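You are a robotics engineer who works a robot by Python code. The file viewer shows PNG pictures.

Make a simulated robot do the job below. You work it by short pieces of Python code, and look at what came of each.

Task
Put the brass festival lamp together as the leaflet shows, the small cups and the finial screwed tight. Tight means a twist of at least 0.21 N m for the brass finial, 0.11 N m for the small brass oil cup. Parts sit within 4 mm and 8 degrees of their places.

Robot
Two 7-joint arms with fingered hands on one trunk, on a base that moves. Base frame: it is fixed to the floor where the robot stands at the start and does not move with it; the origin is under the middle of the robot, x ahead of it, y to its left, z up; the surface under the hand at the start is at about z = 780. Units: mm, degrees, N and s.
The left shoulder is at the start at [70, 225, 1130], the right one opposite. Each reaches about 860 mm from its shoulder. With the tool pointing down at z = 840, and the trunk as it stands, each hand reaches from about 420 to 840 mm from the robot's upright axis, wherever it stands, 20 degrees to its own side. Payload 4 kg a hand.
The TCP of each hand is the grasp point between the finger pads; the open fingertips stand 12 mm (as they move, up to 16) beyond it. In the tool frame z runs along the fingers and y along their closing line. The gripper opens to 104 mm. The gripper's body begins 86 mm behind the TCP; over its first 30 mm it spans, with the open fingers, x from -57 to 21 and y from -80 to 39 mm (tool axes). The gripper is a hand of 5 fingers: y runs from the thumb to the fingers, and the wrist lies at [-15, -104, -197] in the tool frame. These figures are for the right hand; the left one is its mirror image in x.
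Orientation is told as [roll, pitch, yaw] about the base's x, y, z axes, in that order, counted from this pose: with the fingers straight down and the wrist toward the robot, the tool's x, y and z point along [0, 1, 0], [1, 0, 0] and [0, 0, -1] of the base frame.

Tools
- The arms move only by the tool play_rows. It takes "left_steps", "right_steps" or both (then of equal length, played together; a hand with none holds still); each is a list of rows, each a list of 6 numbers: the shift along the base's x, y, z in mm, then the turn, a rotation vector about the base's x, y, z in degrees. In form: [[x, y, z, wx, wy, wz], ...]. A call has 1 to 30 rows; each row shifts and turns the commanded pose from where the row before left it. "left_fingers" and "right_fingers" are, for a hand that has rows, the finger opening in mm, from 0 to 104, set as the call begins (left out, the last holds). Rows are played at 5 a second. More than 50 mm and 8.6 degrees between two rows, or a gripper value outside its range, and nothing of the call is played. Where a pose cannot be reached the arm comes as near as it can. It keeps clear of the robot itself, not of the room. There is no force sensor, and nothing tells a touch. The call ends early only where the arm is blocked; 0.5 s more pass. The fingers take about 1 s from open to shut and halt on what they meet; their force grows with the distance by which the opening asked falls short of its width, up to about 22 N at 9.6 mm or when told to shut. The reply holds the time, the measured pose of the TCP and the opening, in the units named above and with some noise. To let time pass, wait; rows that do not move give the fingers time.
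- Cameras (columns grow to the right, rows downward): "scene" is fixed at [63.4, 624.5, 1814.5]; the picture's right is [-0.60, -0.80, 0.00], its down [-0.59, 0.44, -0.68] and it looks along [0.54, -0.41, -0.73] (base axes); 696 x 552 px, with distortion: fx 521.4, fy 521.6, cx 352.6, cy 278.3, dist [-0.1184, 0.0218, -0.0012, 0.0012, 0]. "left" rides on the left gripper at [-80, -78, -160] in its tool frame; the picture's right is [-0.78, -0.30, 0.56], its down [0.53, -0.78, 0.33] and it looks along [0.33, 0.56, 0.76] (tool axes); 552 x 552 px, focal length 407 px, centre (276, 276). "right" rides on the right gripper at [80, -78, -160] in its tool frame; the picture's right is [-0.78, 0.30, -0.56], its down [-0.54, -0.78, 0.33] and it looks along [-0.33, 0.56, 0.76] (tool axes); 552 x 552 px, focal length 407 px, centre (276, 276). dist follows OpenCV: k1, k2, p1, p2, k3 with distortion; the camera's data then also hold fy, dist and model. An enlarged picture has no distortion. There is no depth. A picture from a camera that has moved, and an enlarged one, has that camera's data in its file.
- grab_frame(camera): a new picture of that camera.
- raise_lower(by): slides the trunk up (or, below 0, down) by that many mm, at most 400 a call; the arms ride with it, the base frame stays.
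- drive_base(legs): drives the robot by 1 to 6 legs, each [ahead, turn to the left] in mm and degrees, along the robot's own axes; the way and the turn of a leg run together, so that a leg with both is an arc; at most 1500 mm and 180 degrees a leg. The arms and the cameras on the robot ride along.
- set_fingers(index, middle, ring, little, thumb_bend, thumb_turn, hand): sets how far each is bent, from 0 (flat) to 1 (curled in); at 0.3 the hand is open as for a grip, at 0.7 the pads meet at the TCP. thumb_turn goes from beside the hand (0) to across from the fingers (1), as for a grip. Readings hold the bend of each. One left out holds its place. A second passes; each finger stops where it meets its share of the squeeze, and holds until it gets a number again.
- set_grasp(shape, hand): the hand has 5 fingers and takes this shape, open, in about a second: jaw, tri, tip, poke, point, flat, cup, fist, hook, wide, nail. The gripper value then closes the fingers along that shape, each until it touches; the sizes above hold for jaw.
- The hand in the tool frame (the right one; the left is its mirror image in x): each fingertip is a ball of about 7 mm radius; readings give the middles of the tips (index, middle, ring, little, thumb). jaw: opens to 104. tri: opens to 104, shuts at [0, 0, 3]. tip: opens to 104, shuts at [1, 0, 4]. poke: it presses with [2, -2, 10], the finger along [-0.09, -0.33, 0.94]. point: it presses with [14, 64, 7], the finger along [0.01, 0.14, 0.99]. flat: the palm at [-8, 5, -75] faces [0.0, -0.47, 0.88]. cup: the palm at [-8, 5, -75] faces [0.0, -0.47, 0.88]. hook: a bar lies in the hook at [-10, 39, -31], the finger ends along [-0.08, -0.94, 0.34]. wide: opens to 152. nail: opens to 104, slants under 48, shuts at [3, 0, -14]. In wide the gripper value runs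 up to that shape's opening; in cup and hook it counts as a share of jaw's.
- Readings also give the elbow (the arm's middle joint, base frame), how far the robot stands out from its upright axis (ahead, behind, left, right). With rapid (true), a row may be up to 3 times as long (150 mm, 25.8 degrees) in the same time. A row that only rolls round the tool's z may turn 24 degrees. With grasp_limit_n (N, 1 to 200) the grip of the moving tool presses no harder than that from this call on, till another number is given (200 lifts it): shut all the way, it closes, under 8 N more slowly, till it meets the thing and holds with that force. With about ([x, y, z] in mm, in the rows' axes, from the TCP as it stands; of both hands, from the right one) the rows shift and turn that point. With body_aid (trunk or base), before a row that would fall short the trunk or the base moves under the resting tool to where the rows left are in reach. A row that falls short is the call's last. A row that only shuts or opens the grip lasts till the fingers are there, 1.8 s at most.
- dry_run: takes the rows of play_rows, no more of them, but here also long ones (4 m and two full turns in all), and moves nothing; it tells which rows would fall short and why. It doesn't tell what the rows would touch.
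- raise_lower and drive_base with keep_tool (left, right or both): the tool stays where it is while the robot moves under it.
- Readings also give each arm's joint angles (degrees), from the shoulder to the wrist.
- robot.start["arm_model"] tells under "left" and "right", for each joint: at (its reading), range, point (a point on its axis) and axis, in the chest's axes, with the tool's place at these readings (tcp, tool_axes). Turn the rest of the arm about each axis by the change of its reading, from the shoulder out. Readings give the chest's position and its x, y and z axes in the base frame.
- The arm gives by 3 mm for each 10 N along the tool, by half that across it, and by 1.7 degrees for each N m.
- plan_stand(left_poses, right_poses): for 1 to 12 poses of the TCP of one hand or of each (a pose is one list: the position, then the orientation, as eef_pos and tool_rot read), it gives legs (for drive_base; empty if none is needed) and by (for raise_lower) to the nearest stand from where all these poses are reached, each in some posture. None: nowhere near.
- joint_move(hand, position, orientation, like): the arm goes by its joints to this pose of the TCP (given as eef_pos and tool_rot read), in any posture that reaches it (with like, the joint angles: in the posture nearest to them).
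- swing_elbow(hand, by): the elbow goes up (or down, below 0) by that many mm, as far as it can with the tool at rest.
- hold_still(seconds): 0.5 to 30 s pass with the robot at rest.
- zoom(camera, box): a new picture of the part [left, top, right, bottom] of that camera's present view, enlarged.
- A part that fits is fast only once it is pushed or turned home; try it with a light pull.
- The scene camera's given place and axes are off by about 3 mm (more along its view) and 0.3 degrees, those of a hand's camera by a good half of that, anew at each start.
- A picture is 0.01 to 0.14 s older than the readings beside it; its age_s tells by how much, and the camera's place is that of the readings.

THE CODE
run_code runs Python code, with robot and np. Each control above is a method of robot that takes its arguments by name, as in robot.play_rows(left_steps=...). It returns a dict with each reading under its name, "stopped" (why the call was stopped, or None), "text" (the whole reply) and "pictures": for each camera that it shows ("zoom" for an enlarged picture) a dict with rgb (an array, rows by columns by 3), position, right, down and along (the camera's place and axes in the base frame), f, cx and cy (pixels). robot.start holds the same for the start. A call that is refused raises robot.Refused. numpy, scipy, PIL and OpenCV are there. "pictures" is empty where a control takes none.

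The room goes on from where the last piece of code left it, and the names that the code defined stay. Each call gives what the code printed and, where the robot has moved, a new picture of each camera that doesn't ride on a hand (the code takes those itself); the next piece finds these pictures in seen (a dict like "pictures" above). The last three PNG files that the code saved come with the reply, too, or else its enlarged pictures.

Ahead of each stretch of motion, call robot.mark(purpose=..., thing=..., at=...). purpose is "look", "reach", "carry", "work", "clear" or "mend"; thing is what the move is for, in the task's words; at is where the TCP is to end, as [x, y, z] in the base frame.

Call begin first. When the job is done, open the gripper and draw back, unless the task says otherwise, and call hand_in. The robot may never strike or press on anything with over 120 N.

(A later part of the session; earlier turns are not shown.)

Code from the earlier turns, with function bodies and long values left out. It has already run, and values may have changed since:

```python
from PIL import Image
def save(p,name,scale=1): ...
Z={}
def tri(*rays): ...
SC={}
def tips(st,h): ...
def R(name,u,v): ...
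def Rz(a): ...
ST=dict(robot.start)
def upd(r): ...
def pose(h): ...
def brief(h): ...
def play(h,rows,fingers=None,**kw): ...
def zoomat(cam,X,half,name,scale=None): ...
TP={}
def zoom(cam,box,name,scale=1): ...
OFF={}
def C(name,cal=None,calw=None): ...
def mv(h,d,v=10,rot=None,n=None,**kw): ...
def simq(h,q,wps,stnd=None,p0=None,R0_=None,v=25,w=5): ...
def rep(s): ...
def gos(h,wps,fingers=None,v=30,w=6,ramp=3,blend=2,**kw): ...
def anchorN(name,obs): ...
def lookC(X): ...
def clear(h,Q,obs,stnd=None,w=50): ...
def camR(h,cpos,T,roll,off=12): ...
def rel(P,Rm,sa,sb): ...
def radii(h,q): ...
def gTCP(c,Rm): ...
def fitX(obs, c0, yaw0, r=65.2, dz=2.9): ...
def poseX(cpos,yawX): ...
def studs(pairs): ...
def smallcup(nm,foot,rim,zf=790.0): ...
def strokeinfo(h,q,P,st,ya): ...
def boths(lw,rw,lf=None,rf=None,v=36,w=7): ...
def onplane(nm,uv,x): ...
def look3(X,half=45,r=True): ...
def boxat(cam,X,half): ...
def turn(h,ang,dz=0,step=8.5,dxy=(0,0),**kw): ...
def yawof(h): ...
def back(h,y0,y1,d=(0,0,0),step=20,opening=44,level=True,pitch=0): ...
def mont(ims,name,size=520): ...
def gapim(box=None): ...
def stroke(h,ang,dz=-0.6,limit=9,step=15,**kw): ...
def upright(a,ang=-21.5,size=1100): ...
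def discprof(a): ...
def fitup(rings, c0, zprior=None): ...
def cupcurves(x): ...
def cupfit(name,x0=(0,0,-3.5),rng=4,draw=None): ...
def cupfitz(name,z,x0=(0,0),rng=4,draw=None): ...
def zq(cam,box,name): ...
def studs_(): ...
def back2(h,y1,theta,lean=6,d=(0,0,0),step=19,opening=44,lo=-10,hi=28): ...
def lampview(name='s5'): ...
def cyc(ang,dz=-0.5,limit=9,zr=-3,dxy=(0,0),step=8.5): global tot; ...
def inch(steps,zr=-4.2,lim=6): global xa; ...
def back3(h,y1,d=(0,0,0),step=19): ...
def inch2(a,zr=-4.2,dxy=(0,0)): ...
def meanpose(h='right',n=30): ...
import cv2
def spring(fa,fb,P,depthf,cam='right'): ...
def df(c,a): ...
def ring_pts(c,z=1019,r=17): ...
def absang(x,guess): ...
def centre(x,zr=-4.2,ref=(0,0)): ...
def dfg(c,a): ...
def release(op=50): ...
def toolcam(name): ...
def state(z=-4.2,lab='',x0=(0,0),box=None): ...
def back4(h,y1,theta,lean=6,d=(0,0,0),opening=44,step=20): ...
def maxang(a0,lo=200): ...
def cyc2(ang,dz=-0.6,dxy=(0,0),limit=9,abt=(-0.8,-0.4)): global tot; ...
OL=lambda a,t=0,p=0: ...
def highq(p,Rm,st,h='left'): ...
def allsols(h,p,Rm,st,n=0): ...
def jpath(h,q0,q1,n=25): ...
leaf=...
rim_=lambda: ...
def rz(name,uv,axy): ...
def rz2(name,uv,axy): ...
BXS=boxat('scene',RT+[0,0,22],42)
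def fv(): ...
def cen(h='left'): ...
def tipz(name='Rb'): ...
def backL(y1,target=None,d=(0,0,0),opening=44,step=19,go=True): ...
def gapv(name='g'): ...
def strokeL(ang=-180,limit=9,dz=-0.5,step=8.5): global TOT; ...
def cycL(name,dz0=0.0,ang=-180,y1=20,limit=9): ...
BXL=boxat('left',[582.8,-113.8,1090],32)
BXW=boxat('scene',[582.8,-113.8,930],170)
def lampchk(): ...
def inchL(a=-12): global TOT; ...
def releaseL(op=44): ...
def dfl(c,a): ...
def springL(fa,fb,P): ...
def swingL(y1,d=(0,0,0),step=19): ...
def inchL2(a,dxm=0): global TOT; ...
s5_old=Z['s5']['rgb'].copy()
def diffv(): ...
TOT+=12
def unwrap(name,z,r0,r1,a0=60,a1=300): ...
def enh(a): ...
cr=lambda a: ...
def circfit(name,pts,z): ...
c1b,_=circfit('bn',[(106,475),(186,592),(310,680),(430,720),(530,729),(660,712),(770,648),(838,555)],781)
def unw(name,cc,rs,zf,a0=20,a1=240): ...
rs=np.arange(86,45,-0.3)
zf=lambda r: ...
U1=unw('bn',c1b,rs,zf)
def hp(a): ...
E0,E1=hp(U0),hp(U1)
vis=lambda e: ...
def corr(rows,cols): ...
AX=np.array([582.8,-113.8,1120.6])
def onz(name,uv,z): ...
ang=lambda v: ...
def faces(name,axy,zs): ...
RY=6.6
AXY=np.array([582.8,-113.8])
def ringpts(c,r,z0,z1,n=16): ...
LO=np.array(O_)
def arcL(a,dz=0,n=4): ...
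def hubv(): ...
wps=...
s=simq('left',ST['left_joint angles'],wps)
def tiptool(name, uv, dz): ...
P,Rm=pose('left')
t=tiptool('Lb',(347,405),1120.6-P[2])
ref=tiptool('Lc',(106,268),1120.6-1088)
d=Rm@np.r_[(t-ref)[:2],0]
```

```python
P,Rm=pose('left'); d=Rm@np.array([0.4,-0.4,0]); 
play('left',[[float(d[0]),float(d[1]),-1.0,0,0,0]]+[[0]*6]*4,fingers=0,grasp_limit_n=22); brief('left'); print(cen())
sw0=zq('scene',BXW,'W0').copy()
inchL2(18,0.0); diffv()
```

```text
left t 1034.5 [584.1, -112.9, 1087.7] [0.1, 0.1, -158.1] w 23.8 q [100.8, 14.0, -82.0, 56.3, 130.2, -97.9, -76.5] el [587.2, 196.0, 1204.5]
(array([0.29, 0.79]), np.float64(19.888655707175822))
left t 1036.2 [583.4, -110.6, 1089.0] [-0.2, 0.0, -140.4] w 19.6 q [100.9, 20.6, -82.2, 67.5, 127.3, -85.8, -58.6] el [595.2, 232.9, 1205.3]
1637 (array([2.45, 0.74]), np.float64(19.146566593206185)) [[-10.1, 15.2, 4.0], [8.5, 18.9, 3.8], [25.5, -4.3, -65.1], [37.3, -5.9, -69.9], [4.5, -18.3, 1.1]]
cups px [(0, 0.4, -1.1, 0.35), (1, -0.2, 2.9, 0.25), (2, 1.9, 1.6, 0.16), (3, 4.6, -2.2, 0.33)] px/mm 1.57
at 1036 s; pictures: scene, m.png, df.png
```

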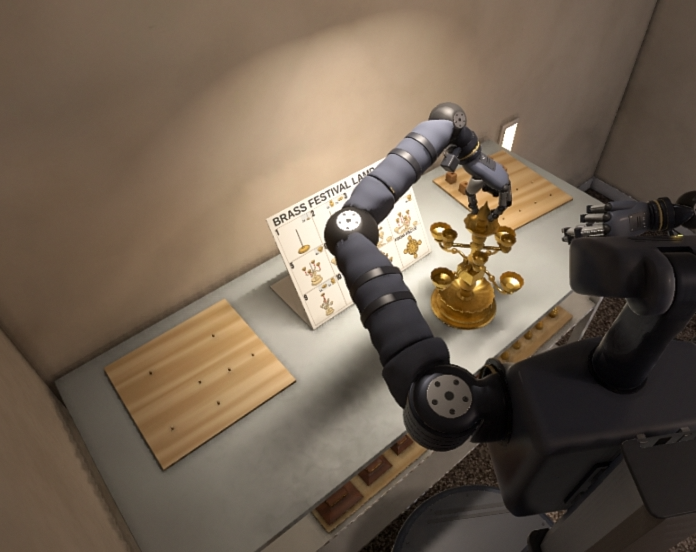

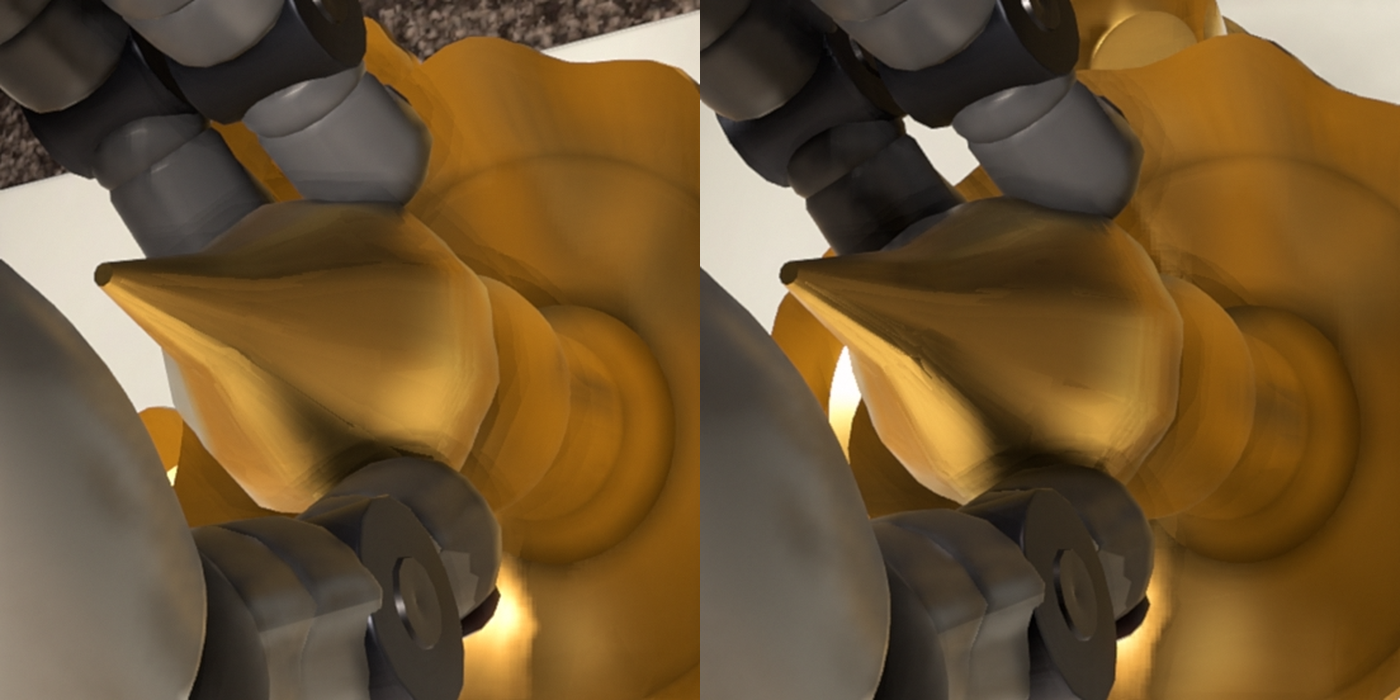

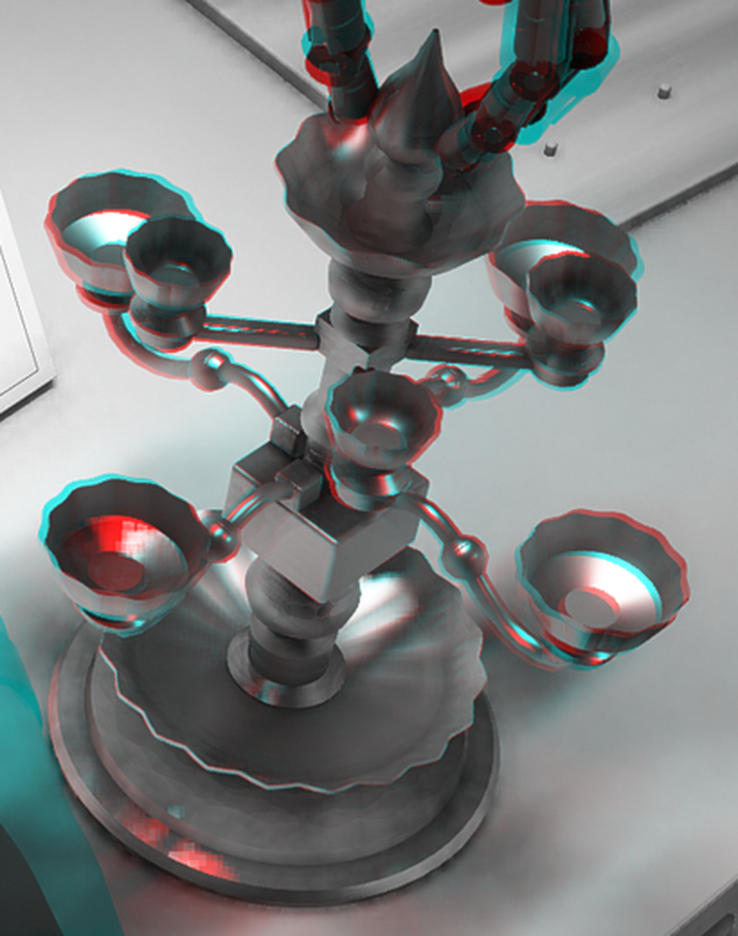

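```python
inchL2(12,-1.5); diffv()
```

```text
left t 1038.8 [584.1, -112.5, 1088.5] [0.1, 0.1, -128.4] w 18.9 q [102.8, 24.7, -84.7, 74.7, 125.0, -77.1, -46.2] el [600.8, 257.3, 1214.4]
1625 (array([1.33, 0.72]), np.float64(19.03987161158762)) [[-8.7, 16.9, 4.6], [9.1, 18.1, 4.3], [25.3, -3.8, -64.6], [37.3, -5.9, -69.9], [0.4, -18.3, 3.7]]
cups px [(0, 5.1, -6.7, 0.03), (1, -0.3, 0.1, 0.18), (2, 2.2, 3.3, 0.04), (3, -0.1, -0.8, 0.09)] px/mm 1.57
at 1039 s; pictures: scene, m.png, df.png
```

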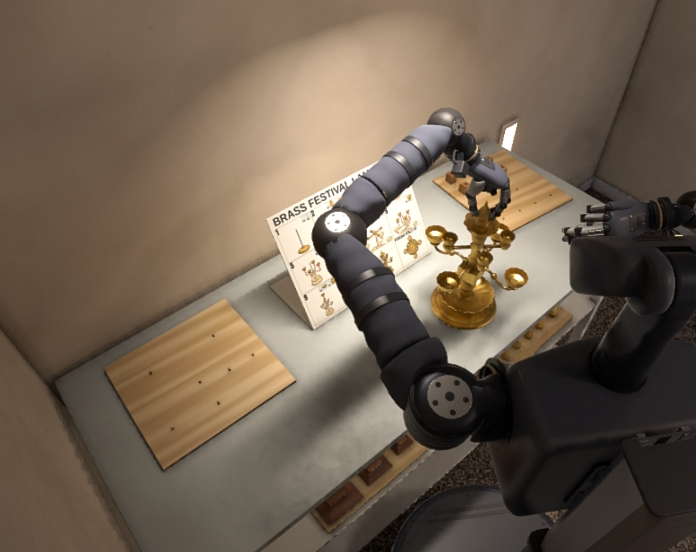

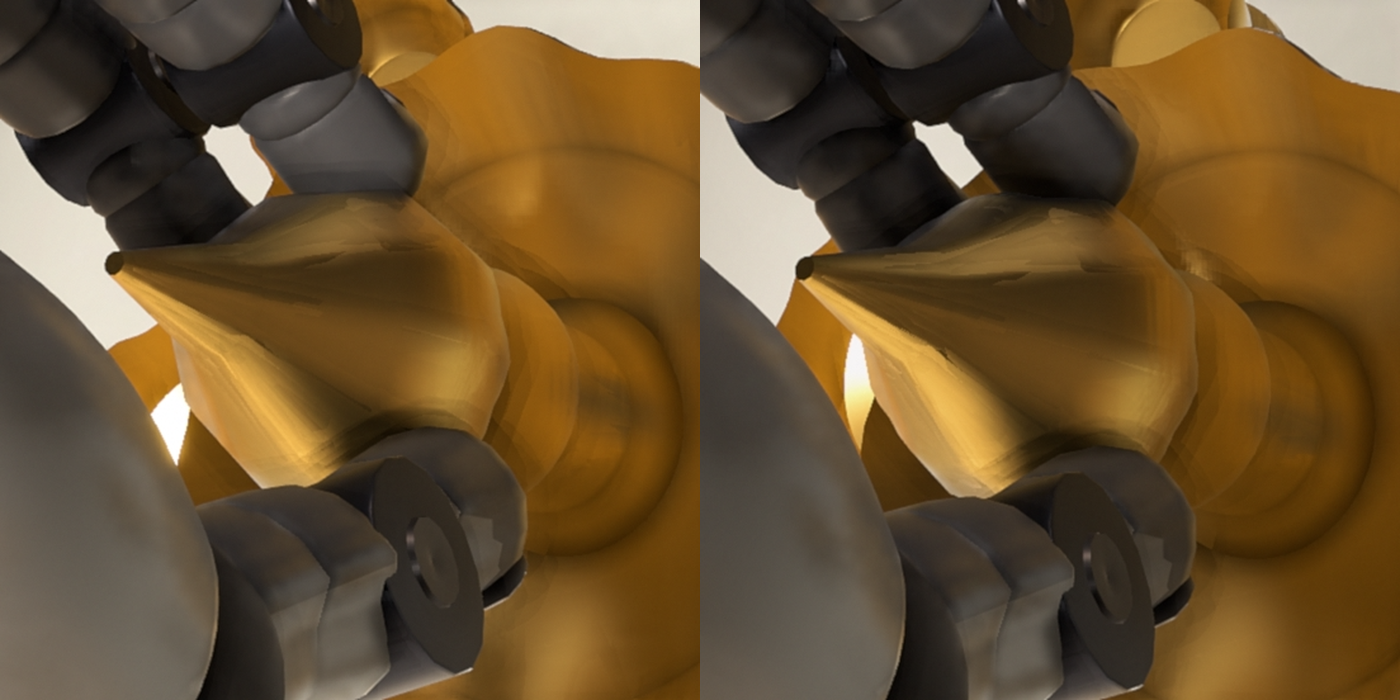

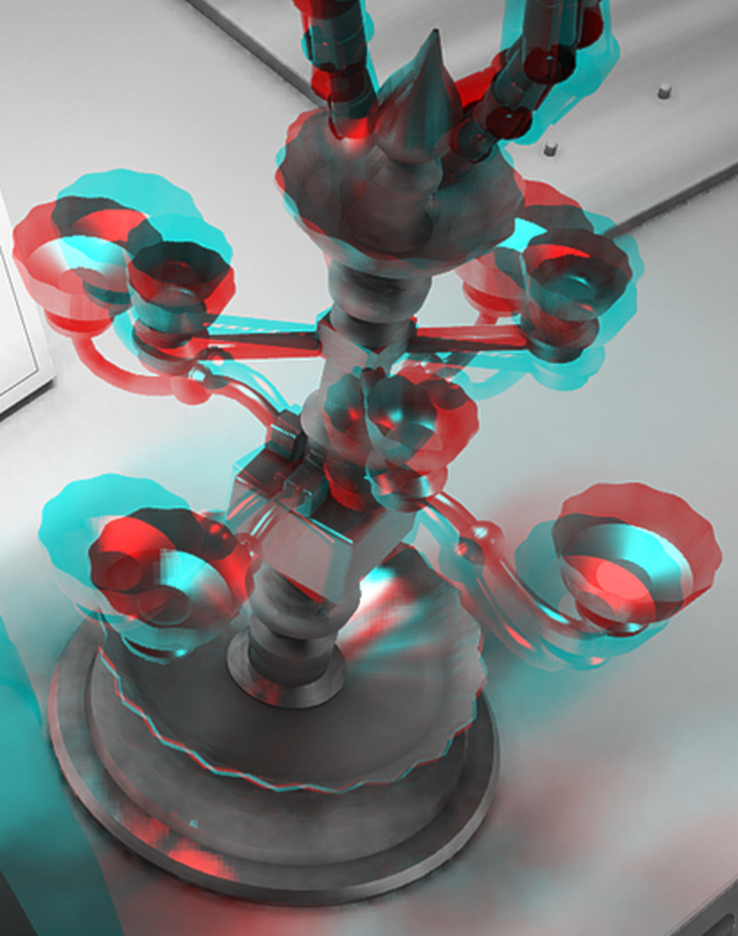

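```python
def baserot():
    global E1,U1
    zoomat('scene',[582.8,-113.8,800],85,'bn2',1.4); OFF.pop('bn2',None)
    Ea=hp(unw('bn',c1b,rs,zf)); Eb=hp(unw('bn2',c1b,rs,zf)); out=[]
    for rows,cols in (((22,44),(700,790)),((18,42),(70,150)),((64,100),(480,620)),((62,90),(200,300)),((64,100),(330,460))):
        best=[]
        for s_ in range(-60,80):
            a=np.clip(Ea[rows[0]:rows[1],cols[0]:cols[1]],-.06,.06); b=np.clip(Eb[rows[0]:rows[1],cols[0]+s_:cols[1]+s_],-.06,.06)
            best.append((round(float(np.corrcoef(a.ravel(),b.ravel())[0,1]),2),s_*0.25))
        out.append(max(best))
    print('base turned since the finial was tight',out)
baserot(); zoomat('scene',[582.8,-113.8,975],135,'sn',1.7)
```

```text
base turned since the finial was tight [(0.79, 0.5), (0.84, 0.0), (0.99, 0.25), (0.98, 0.0), (0.97, 0.0)]
at 1039 s; pictures: bn2.png, sn.png
```

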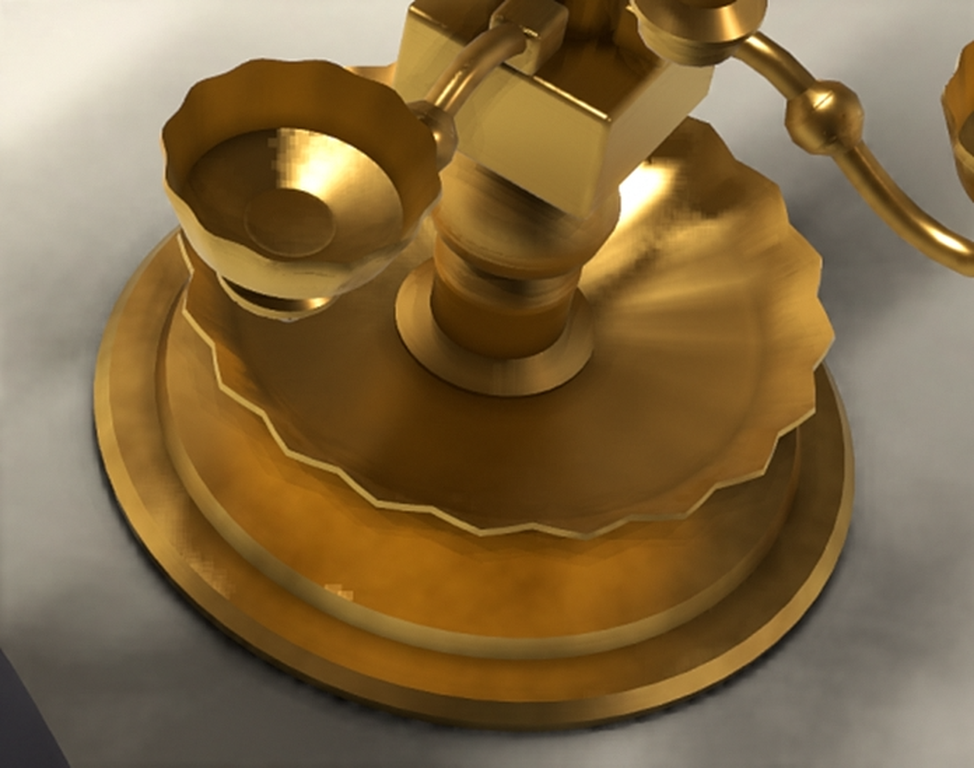

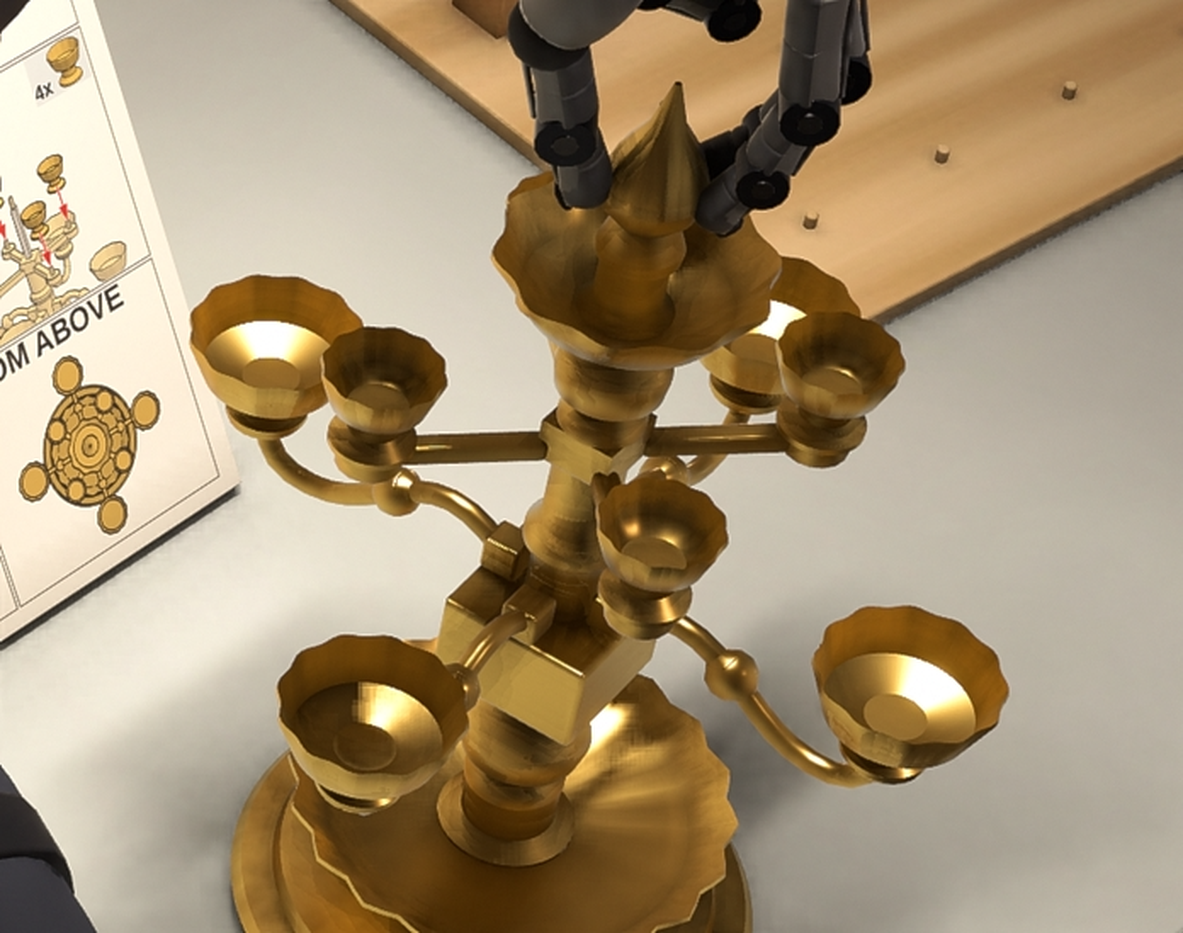

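```python
anchorN('sn',[((679,84),AX)])
def yaws(sm,lg):
    S=[onz('sn',uv,1008.3) for uv in sm]; L=[onz('sn',uv,946.2) for uv in lg]
    cr=[(ang(p-AX)-45+45)%90-45 for p in S]; hb=[(ang(p-AX)+45)%90-45 for p in L]
    c=ang(S[0]-S[2])-45; h=ang(L[0]-L[2])
    print('cross',np.round(cr,1),'diag',round(c,1),'rel',round(c-RY,1),'| hub',np.round(hb,1),'diag',h,'rel',round(h-RY,1),'radii',[round(float(np.hypot(*(p-AX)[:2])),1) for p in S+L])
yaws([(381,395),(655,553),(835,383)],[(269,375),(364,745),(895,716)])
```

```text
sn off [ 0.6 -0.1  0.6] spread 0.0
cross [ 9.8 10.5 10.3] diag 10.1 rel 3.5 | hub [11.6 11.8 12.2] diag 11.9 rel 5.3 radii [65.3, 66.1, 66.4, 110.4, 109.0, 108.7]
at 1039 s; pictures: none, as the robot has not moved
```

```python
a_,b_=onz('sn',(583,676),903),onz('sn',(446,601),903); print('hub block edge',ang(b_-a_),np.linalg.norm(b_-a_).round(1))
C2=onz('sn',(835,383),1008.3); print('cup2',C2.round(1),ang(C2-AX))
print(brief('right'),pose('right')[1].round(2))
zoomat('right',np.r_[C2[:2],1005],45,'Rb',1.5)
def RA(A,Pt,roll=0):
    A,Pt=np.radians([A,Pt]); z=np.array([np.cos(A)*np.cos(Pt),np.sin(A)*np.cos(Pt),-np.sin(Pt)]); y=np.array([np.sin(A),-np.cos(A),0]); M=np.c_[np.cross(y,z),y,z]
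    return M@Rz(roll)
def lampobs(hy,cy,skip=None):
    O_=[]
    for k in range(4):
        t=np.radians(45+cy+90*k); cc=AXY+65.5*np.array([np.cos(t),np.sin(t)])
        if k!=skip: O_+=ringpts(cc,19.5,1012,1026)
        O_+=[[*cc,985,11]]+[[*(AXY+(cc-AXY)*f),985,5] for f in (.3,.5,.7)]
        t=np.radians(hy+90*k); O_+=ringpts(AXY+108.5*np.array([np.cos(t),np.sin(t)]),27.5,950,963)
    O_+=ringpts(AXY,41,1046,1056,24)+[[*AXY,1015,17],[*AXY,1087,15],[*AXY,1100,9],[*AXY,1110,5],[*AXY,1119,2]]
    return np.array(O_)
LO2=lampobs(11.9,10.1,2)
# left hand while it turns the finial
LH=[[*(AXY+r*np.array([np.cos(t),np.sin(t)])),z,12] for t in np.radians(np.arange(150,330,15)) for r,z in ((22,1085),(45,1110),(58,1140),(50,1180))]
for A,Pt in ((55,25),(45,25),(40,30),(55,35)):
    M=RA(A,Pt); T=np.r_[C2[:2],1017]-3.5*M[:,2]
    wps=[(T-60*M[:,2],M),(T,M)]
    s=simq('right',ST['right_joint angles'],wps); print(A,Pt,rep(s)); print('   ',clear('right',s['Q'],np.r_[LO2,LH],w=52))
```

```text
hub block edge 12.7 49.2
cup2 [ 545.  -168.4 1008.3] -124.7
right t 1038.8 [411.0, -184.8, 1120.8] [-56.9, -16.2, 93.6] w 42.6 q [62.0, 73.8, -45.1, 125.1, 139.2, -45.7, -100.0] el [-19.2, -404.4, 1104.6]
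None [[-0.56 -0.06  0.83]
 [ 0.2   0.96  0.2 ]
 [-0.8   0.28 -0.52]]
55 25 q [ 123.   44. -143.  120.  146.   22.   35.] margins [42. 67.  3. 19. 18. 69. 72.] err 0 minJ6 2 el_end [ 125. -381. 1266.] ymax -381 zmin 1102
    {'mid': (20, 31), 'thumb': (23, 31), 'index': (29, 31), 'rest': (36, 31), 'index2': (60, 17)}
45 25 q [ 110.   50. -126.  126.  180.   34.   -3.] margins [ 49.  71.  15.  14. -20.  69.  72.] err 0 minJ6 1 el_end [ 111. -401. 1211.] ymax -400 zmin 1102
    {'mid': (20, 32), 'thumb': (23, 32), 'index': (29, 32), 'rest': (44, 32), 'thumbb': (63, 32)}
40 30 q [ 121.   43. -134.  129.  187.   41.    1.] margins [ 38.  66.   5.   9. -26.  69.  72.] err 0 minJ6 3 el_end [ 135. -380. 1260.] ymax -380 zmin 1105
    {'mid': (20, 33), 'thumb': (23, 33), 'index': (29, 33), 'rest': (52, 33), 'index2': (64, 19)}
55 35 q [ 76.  55. -78. 121.  51. -38. 104.] margins [84. 73. 64. 18. 25. 69. 68.] err 0 minJ6 15 el_end [  93. -407. 1099.] ymax -402 zmin 1099
    {'mid': (21, 31), 'thumb': (23, 31), 'index': (29, 31), 'rest': (45, 31), 'index2': (51, 18)}
at 1039 s; pictures: Rb.png
```

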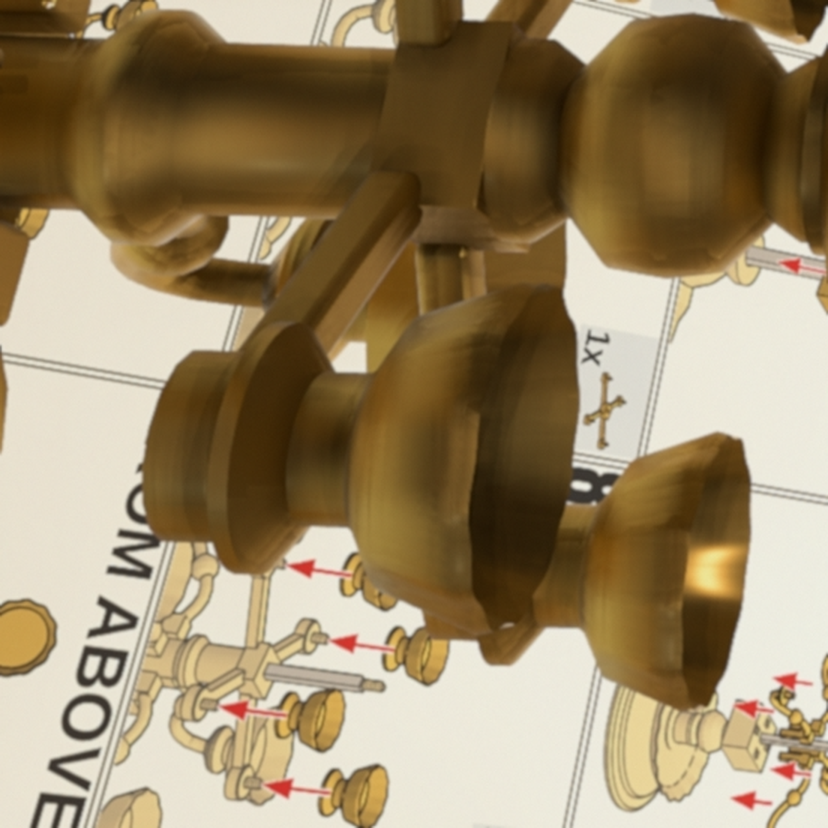

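```python
OFF.pop('Rb',None); o,d=R('Rb',525,460); 
for nm,uv in dict(rimtop=(552,288),rimbot=(500,633),b1=(470,300),b2=(430,605),low1=(405,330),low2=(380,570),stem1=(360,373),stem2=(345,526),foot1=(285,322),foot2=(245,574),boss=(195,352),boss2=(165,540)).items(): print(nm,rz2('Rb',uv,C2[:2]))
for A,Pt in ((55,15),(45,15),(35,15),(45,22),(35,22)):
    M=RA(A,Pt,180); T=np.r_[C2[:2],1017]-3.5*M[:,2]
    wps=[(T-60*M[:,2],M),(T,M)]
    s=simq('right',ST['right_joint angles'],wps); print(A,Pt,rep(s)); print('   ',clear('right',s['Q'],np.r_[LO2,LH],w=52))
```

```text
rimtop (16.35, 1021.2)
rimbot (-18.83, 1021.0)
b1 (14.79, 1012.5)
b2 (-16.31, 1013.2)
low1 (11.42, 1005.9)
low2 (-13.03, 1007.3)
stem1 (6.8, 1001.7)
stem2 (-8.78, 1002.8)
foot1 (11.81, 992.9)
foot2 (-13.87, 993.3)
boss (8.38, 983.7)
boss2 (-10.77, 984.2)
55 15 q [  65.   28.  -51.   65.  138. -100. -160.] margins [105.  51.  96.  19.  19.  11.  12.] err 0 minJ6 46 el_end [ 219. -343. 1028.] ymax -343 zmin 1028
    {'index': (21, 14), 'thumb': (23, 14), 'mid': (26, 14), 'index2': (45, 14), 'rest': (51, 14)}
45 15 q [  61.   34.  -50.   77.  138.  -86. -155.] margins [108.  57.  97.  19.  20.  25.  17.] err 0 minJ6 46 el_end [ 182. -359. 1017.] ymax -359 zmin 1017
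    {'index': (21, 12), 'mid': (22, 12), 'thumb': (23, 12), 'index2': (42, 12), 'rest': (47, 12)}
35 15 q [  57.   40.  -50.   88.  136.  -73. -151.] margins [108.  63.  97.  19.  22.  40.  21.] err 0 minJ6 46 el_end [ 147. -370. 1011.] ymax -370 zmin 1011
    {'mid': (17, 10), 'index': (21, 10), 'thumb': (23, 10), 'rest': (42, 10), 'index2': (43, 10)}
45 22 q [  64.   34.  -53.   77.  135.  -88. -149.] margins [106.  57.  94.  19.  22.  24.  23.] err 0 minJ6 46 el_end [ 190. -361. 1032.] ymax -361 zmin 1032
    {'index': (21, 12), 'mid': (21, 12), 'thumb': (23, 12), 'rest': (38, 12), 'index2': (48, 12)}
35 22 q [  61.   39.  -52.   87.  133.  -75. -143.] margins [108.  62.  95.  19.  24.  38.  29.] err 0 minJ6 46 el_end [ 157. -373. 1027.] ymax -373 zmin 1027
    {'mid': (16, 10), 'index': (21, 10), 'thumb': (23, 10), 'rest': (34, 10), 'index2': (49, 10)}
at 1039 s; pictures: none, as the robot has not moved
```

```python
M=RA(45,18,180); C2r=np.array([545.5,-169.3,992.])
T=C2r-3.5*M[:,2]-9.5*M[:,1]
wps=[(T-65*M[:,2]+[0,0,6],M),(T-25*M[:,2],M)]
s=simq('right',ST['right_joint angles'],wps+[(T,M)]); print(rep(s)); print(clear('right',s['Q'],np.r_[LO2[np.hypot(*(LO2[:,:2]-C2r[:2]).T)>3],LH],w=43))
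robot.mark(purpose='mend',thing='cross of the lamp, steadied against the finial\'s drag',at=[float(x) for x in T.round(1)])
gos('right',wps,v=22,w=5,ramp=3,blend=1,grasp_limit_n=20)
print(T, tips(ST,'right').round(1))
zoomat('right',C2r,45,'Rb',1.5); zoomat('scene',C2r,55,'s5',1.3)
```

```text
q [  61.   33.  -52.   73.  135.  -88. -157.] margins [108.  56.  95.  19.  21.  24.  15.] err 0 minJ6 46 el_end [ 189. -355. 1016.] ymax -355 zmin 1016
{'index': (13, 12), 'mid': (15, 12), 'thumb': (19, 12), 'index2': (21, 12), 'rest': (47, 12)}
right t 1042.4 [531.1, -195.0, 999.5] [-71.9, 0.1, 135.3] w 42.6 q [59.0, 34.1, -46.7, 74.2, 133.5, -91.7, -154.6] el [174.5, -355.6, 1009.7]
[ 549.86 -178.37  993.08] [[ 512.6 -174.9  991. ]
 [ 514.9 -170.7 1007. ]
 [ 504.7 -232.3 1040.5]
 [ 503.  -234.8 1053.2]
 [ 553.9 -214.   998.9]]
at 1042 s; pictures: scene, Rb.png, s5.png
```

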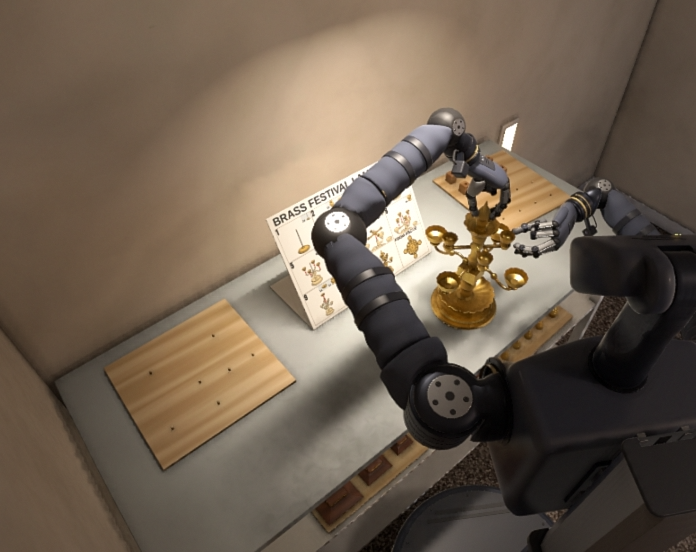

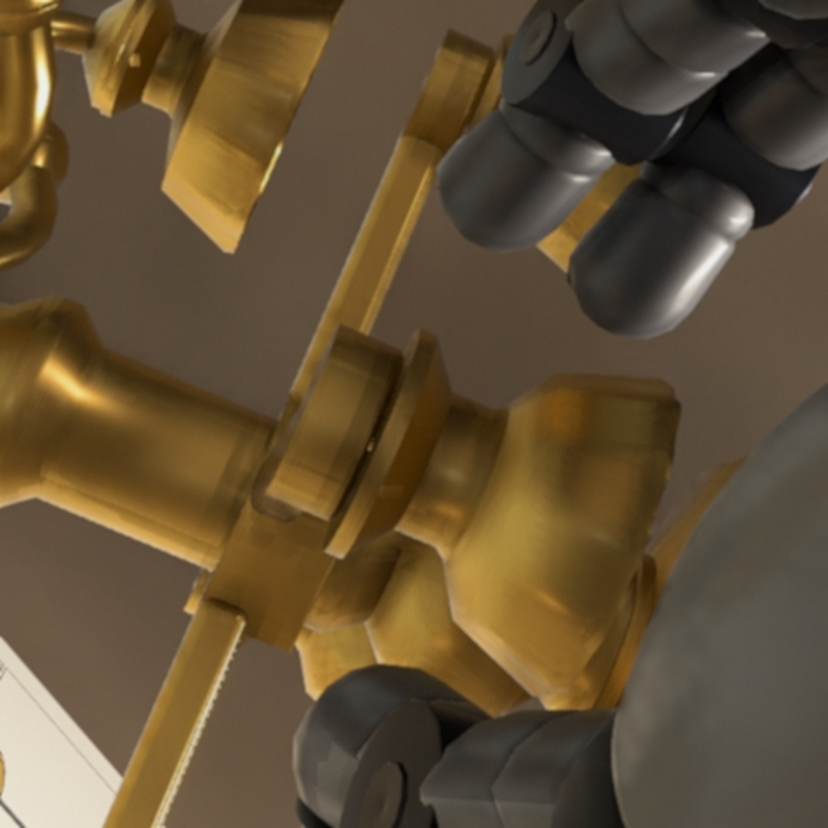

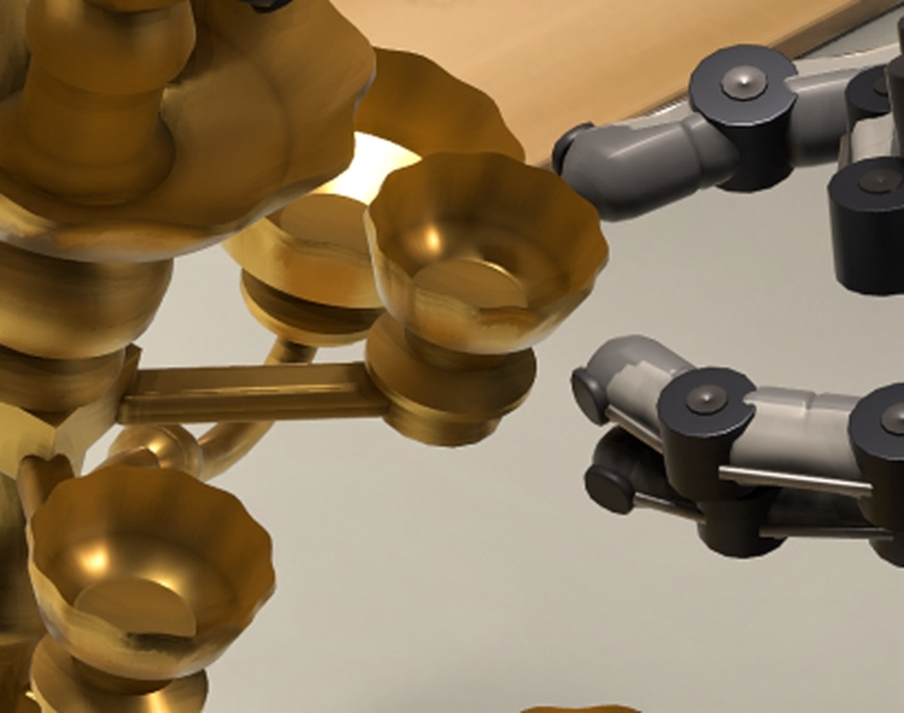

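```python
OFF.pop('Rb',None); OFF['s5']=np.array([0.6,-0.1,0.6])
X,e=tri(R('s5',487,238),R('Rb',618,545)); print('rim centre',X.round(1),e)
X2,e=tri(R('s5',447,405),R('Rb',334,425)); print('boss',X2.round(1),e)
P,Rm=pose('right'); print('in tool',((X2-P)@Rm).round(1),((X-P)@Rm).round(1))
cc=np.r_[(X[:2]+X2[:2])/2,X[2]-1021+992.3]; T=cc-3.5*M[:,2]-10*M[:,1]; print(T-P,(T-P)@Rm)
if np.abs(((T-P)@Rm)[:2]).max()<5:
    mv('right',T-P,v=7); print(tips(ST,'right').round(1)); zoomat('right',C2r,45,'Rb',1.5); zoomat('scene',C2r,55,'s5',1.3)
```

```text
rim centre [ 545.8 -168.2 1019.2] [0.85, 0.85]
boss [ 545.1 -168.9  984.8] [1.53, 1.53]
in tool [ 5.1  8.4 31.6] [-27.8   8.4  21.8]
[19.08 17.04 -7.94] [-0.38 -1.56 26.73]
right t 1043.8 [550.9, -178.6, 992.4] [-71.9, 0.1, 135.3] w 42.2 q [59.3, 30.6, -47.4, 72.0, 131.5, -90.5, -154.9] el [193.2, -344.5, 1004.3]
[[ 532.4 -158.5  983.9]
 [ 535.5 -153.8  999.8]
 [ 524.5 -215.9 1033.4]
 [ 522.8 -218.4 1046.1]
 [ 573.7 -197.6  991.8]]
at 1044 s; pictures: scene, Rb.png, s5.png
```

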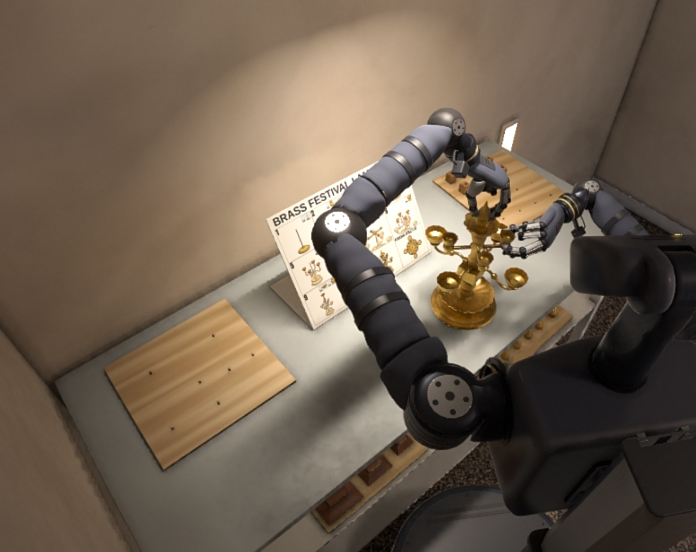

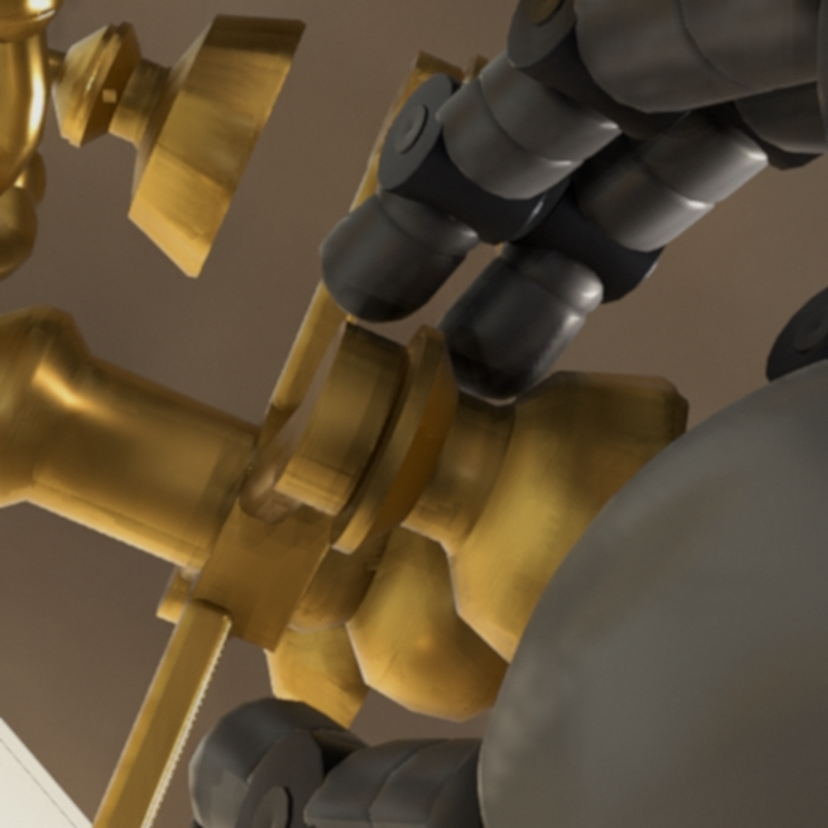

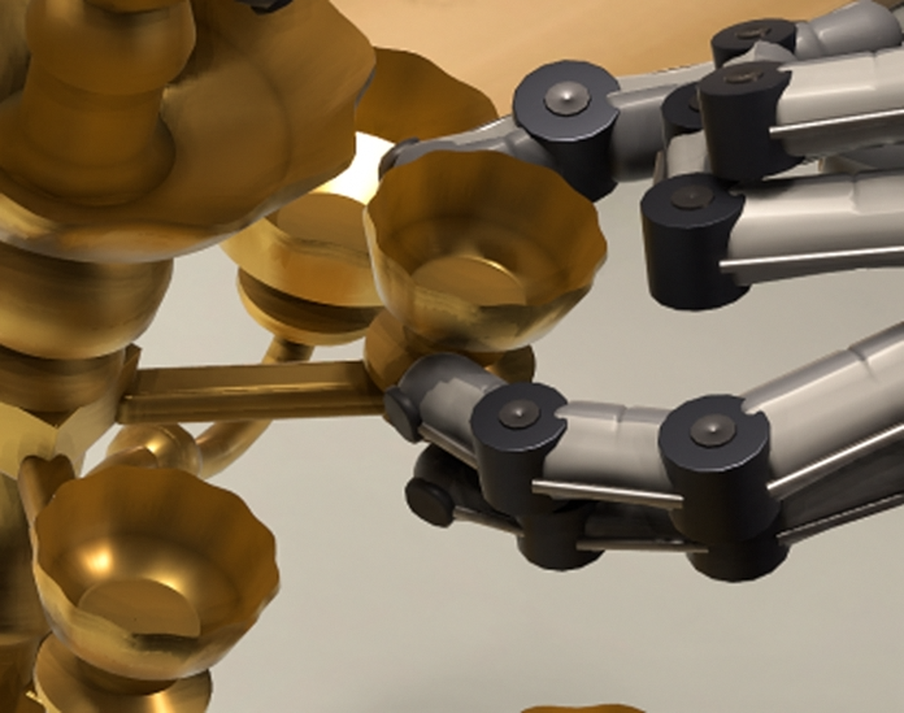

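```python
robot.mark(purpose='work',thing='brass finial',at=[584,-113.5,1088])
sw0=zq('scene',BXW,'W0').copy()
def both(a,ry=0,dxm=0,step=3):
    global TOT
    n=int(np.ceil(abs(a)/step))+1; wts=np.ones(n); wts[0]=wts[-1]=0.5; wts/=wts.sum()
    dx=pose('left')[1][:,0]*dxm; dy=pose('right')[1][:,1]*ry
    l0=zq('left',BXL,'La').copy()
    kw=dict(left_steps=[[float(dx[0]*f),float(dx[1]*f),0,0,0,float(a*f)] for f in wts])
    if ry: kw['right_steps']=[[float(dy[0]*f),float(dy[1]*f),0,0,0,0] for f in wts]
    upd(robot.play_rows(**kw)); brief('left'); TOT-=a; print(cen(),ST['left_fingertips'],ST['right_fingertips'][:2],ST['right_eef_pos'])
    l1=zq('left',BXL,'Lb').copy(); zq('scene',BXW,'W1'); mont([l0,l1],'m',700); diffv()
both(-20,ry=2.5,dxm=0.8)
```

```text
left t 1045.9 [585.5, -116.3, 1088.2] [0.1, 0.1, -147.5] w 20.3 q [101.4, 17.8, -83.0, 62.6, 129.4, -90.2, -66.3] el [593.7, 215.6, 1207.2]
(array([-0.89,  0.78]), np.float64(19.416844190240123)) [[-7.6, 19.0, 4.1], [10.5, 16.5, 2.7], [25.3, -3.8, -64.6], [37.3, -5.9, -69.9], [-6.2, -17.9, 3.2]] [[7.6, 27.3, 3.8], [-9.2, 28.4, 4.1]] [550.3, -176.3, 991.8]
at 1046 s; pictures: scene, m.png, df.png
```

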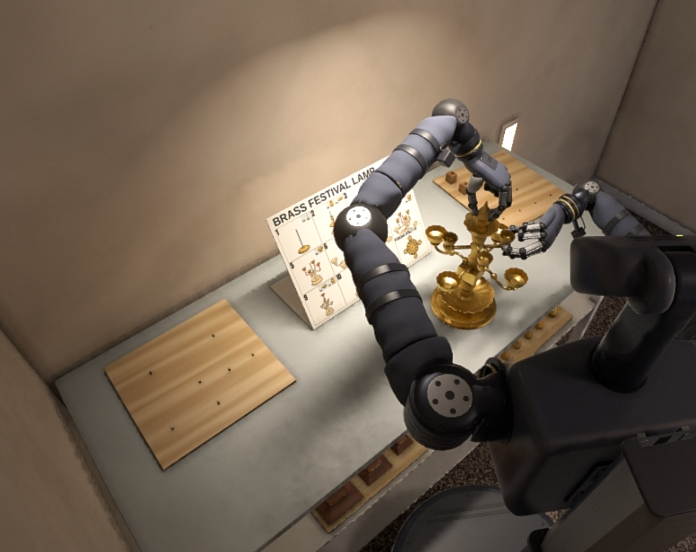

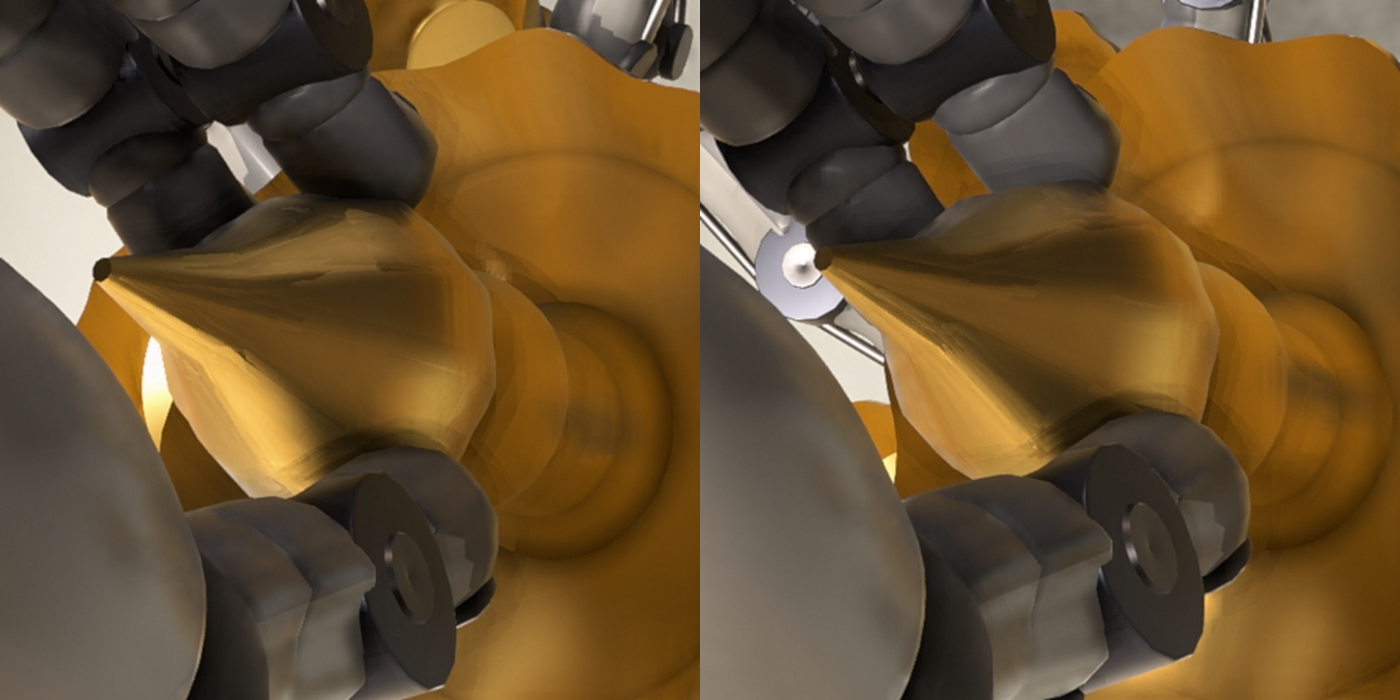

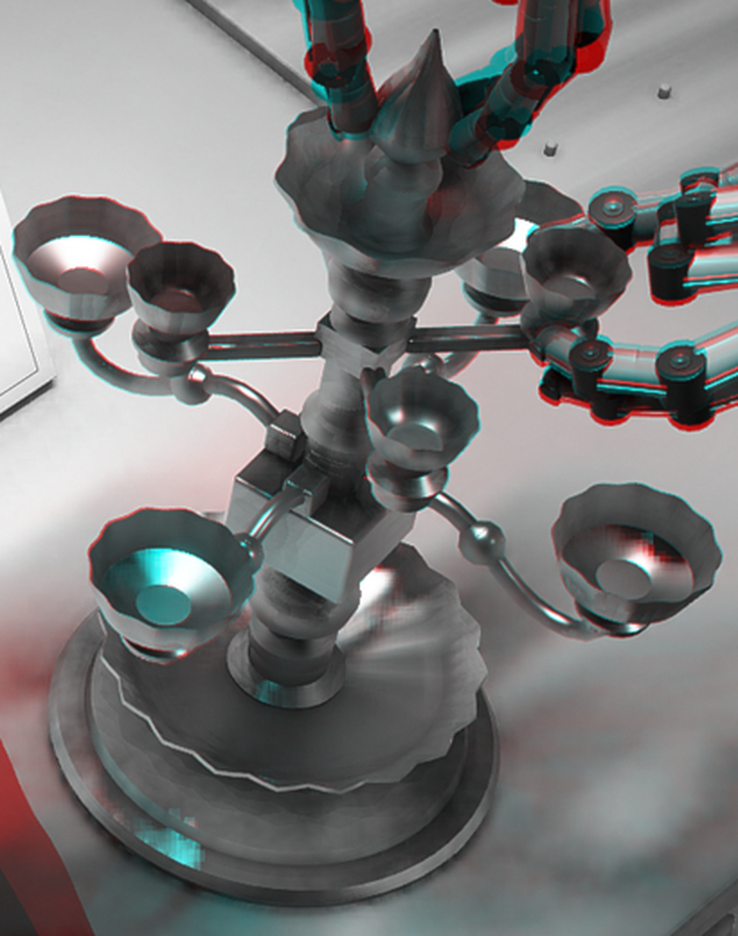

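```python
save(Z['Rtip'],'t1.png',1.8); SC['Rtip']=1.8
save(Z['rodtop2'],'t2.png',1.6); SC['rodtop2']=1.6
def tipuv(a):
    g=a[120:190,340:410].astype(np.float32); dark=np.clip(70-g.mean(2),0,None); m=cv2.GaussianBlur(dark,(0,0),1.5); j,i=np.unravel_index(m[:42].argmax(),m[:42].shape)
    w=dark[j-7:j+6,i-8:i+9]; ys,xs=np.mgrid[j-7:j+6,i-8:i+9]; return round(340+(w*xs).sum()/w.sum(),2),round(120+(w*ys).sum()/w.sum(),2)
now=zq('scene',BXS,'s6b')
for nm,a in (('1503',s5_old),('1601',Z['s6']['rgb']),('grip',Z['sa']['rgb']),('pull',Z['sb']['rgb']),('now',now)): print(nm,tipuv(a))
```

```text
1503 (np.float64(373.95), np.float64(152.73))
1601 (np.float64(373.9), np.float64(152.36))
grip (np.float64(373.7), np.float64(153.67))
pull (np.float64(373.69), np.float64(153.61))
now (np.float64(373.59), np.float64(154.02))
at 1046 s; pictures: t1.png, t2.png
```

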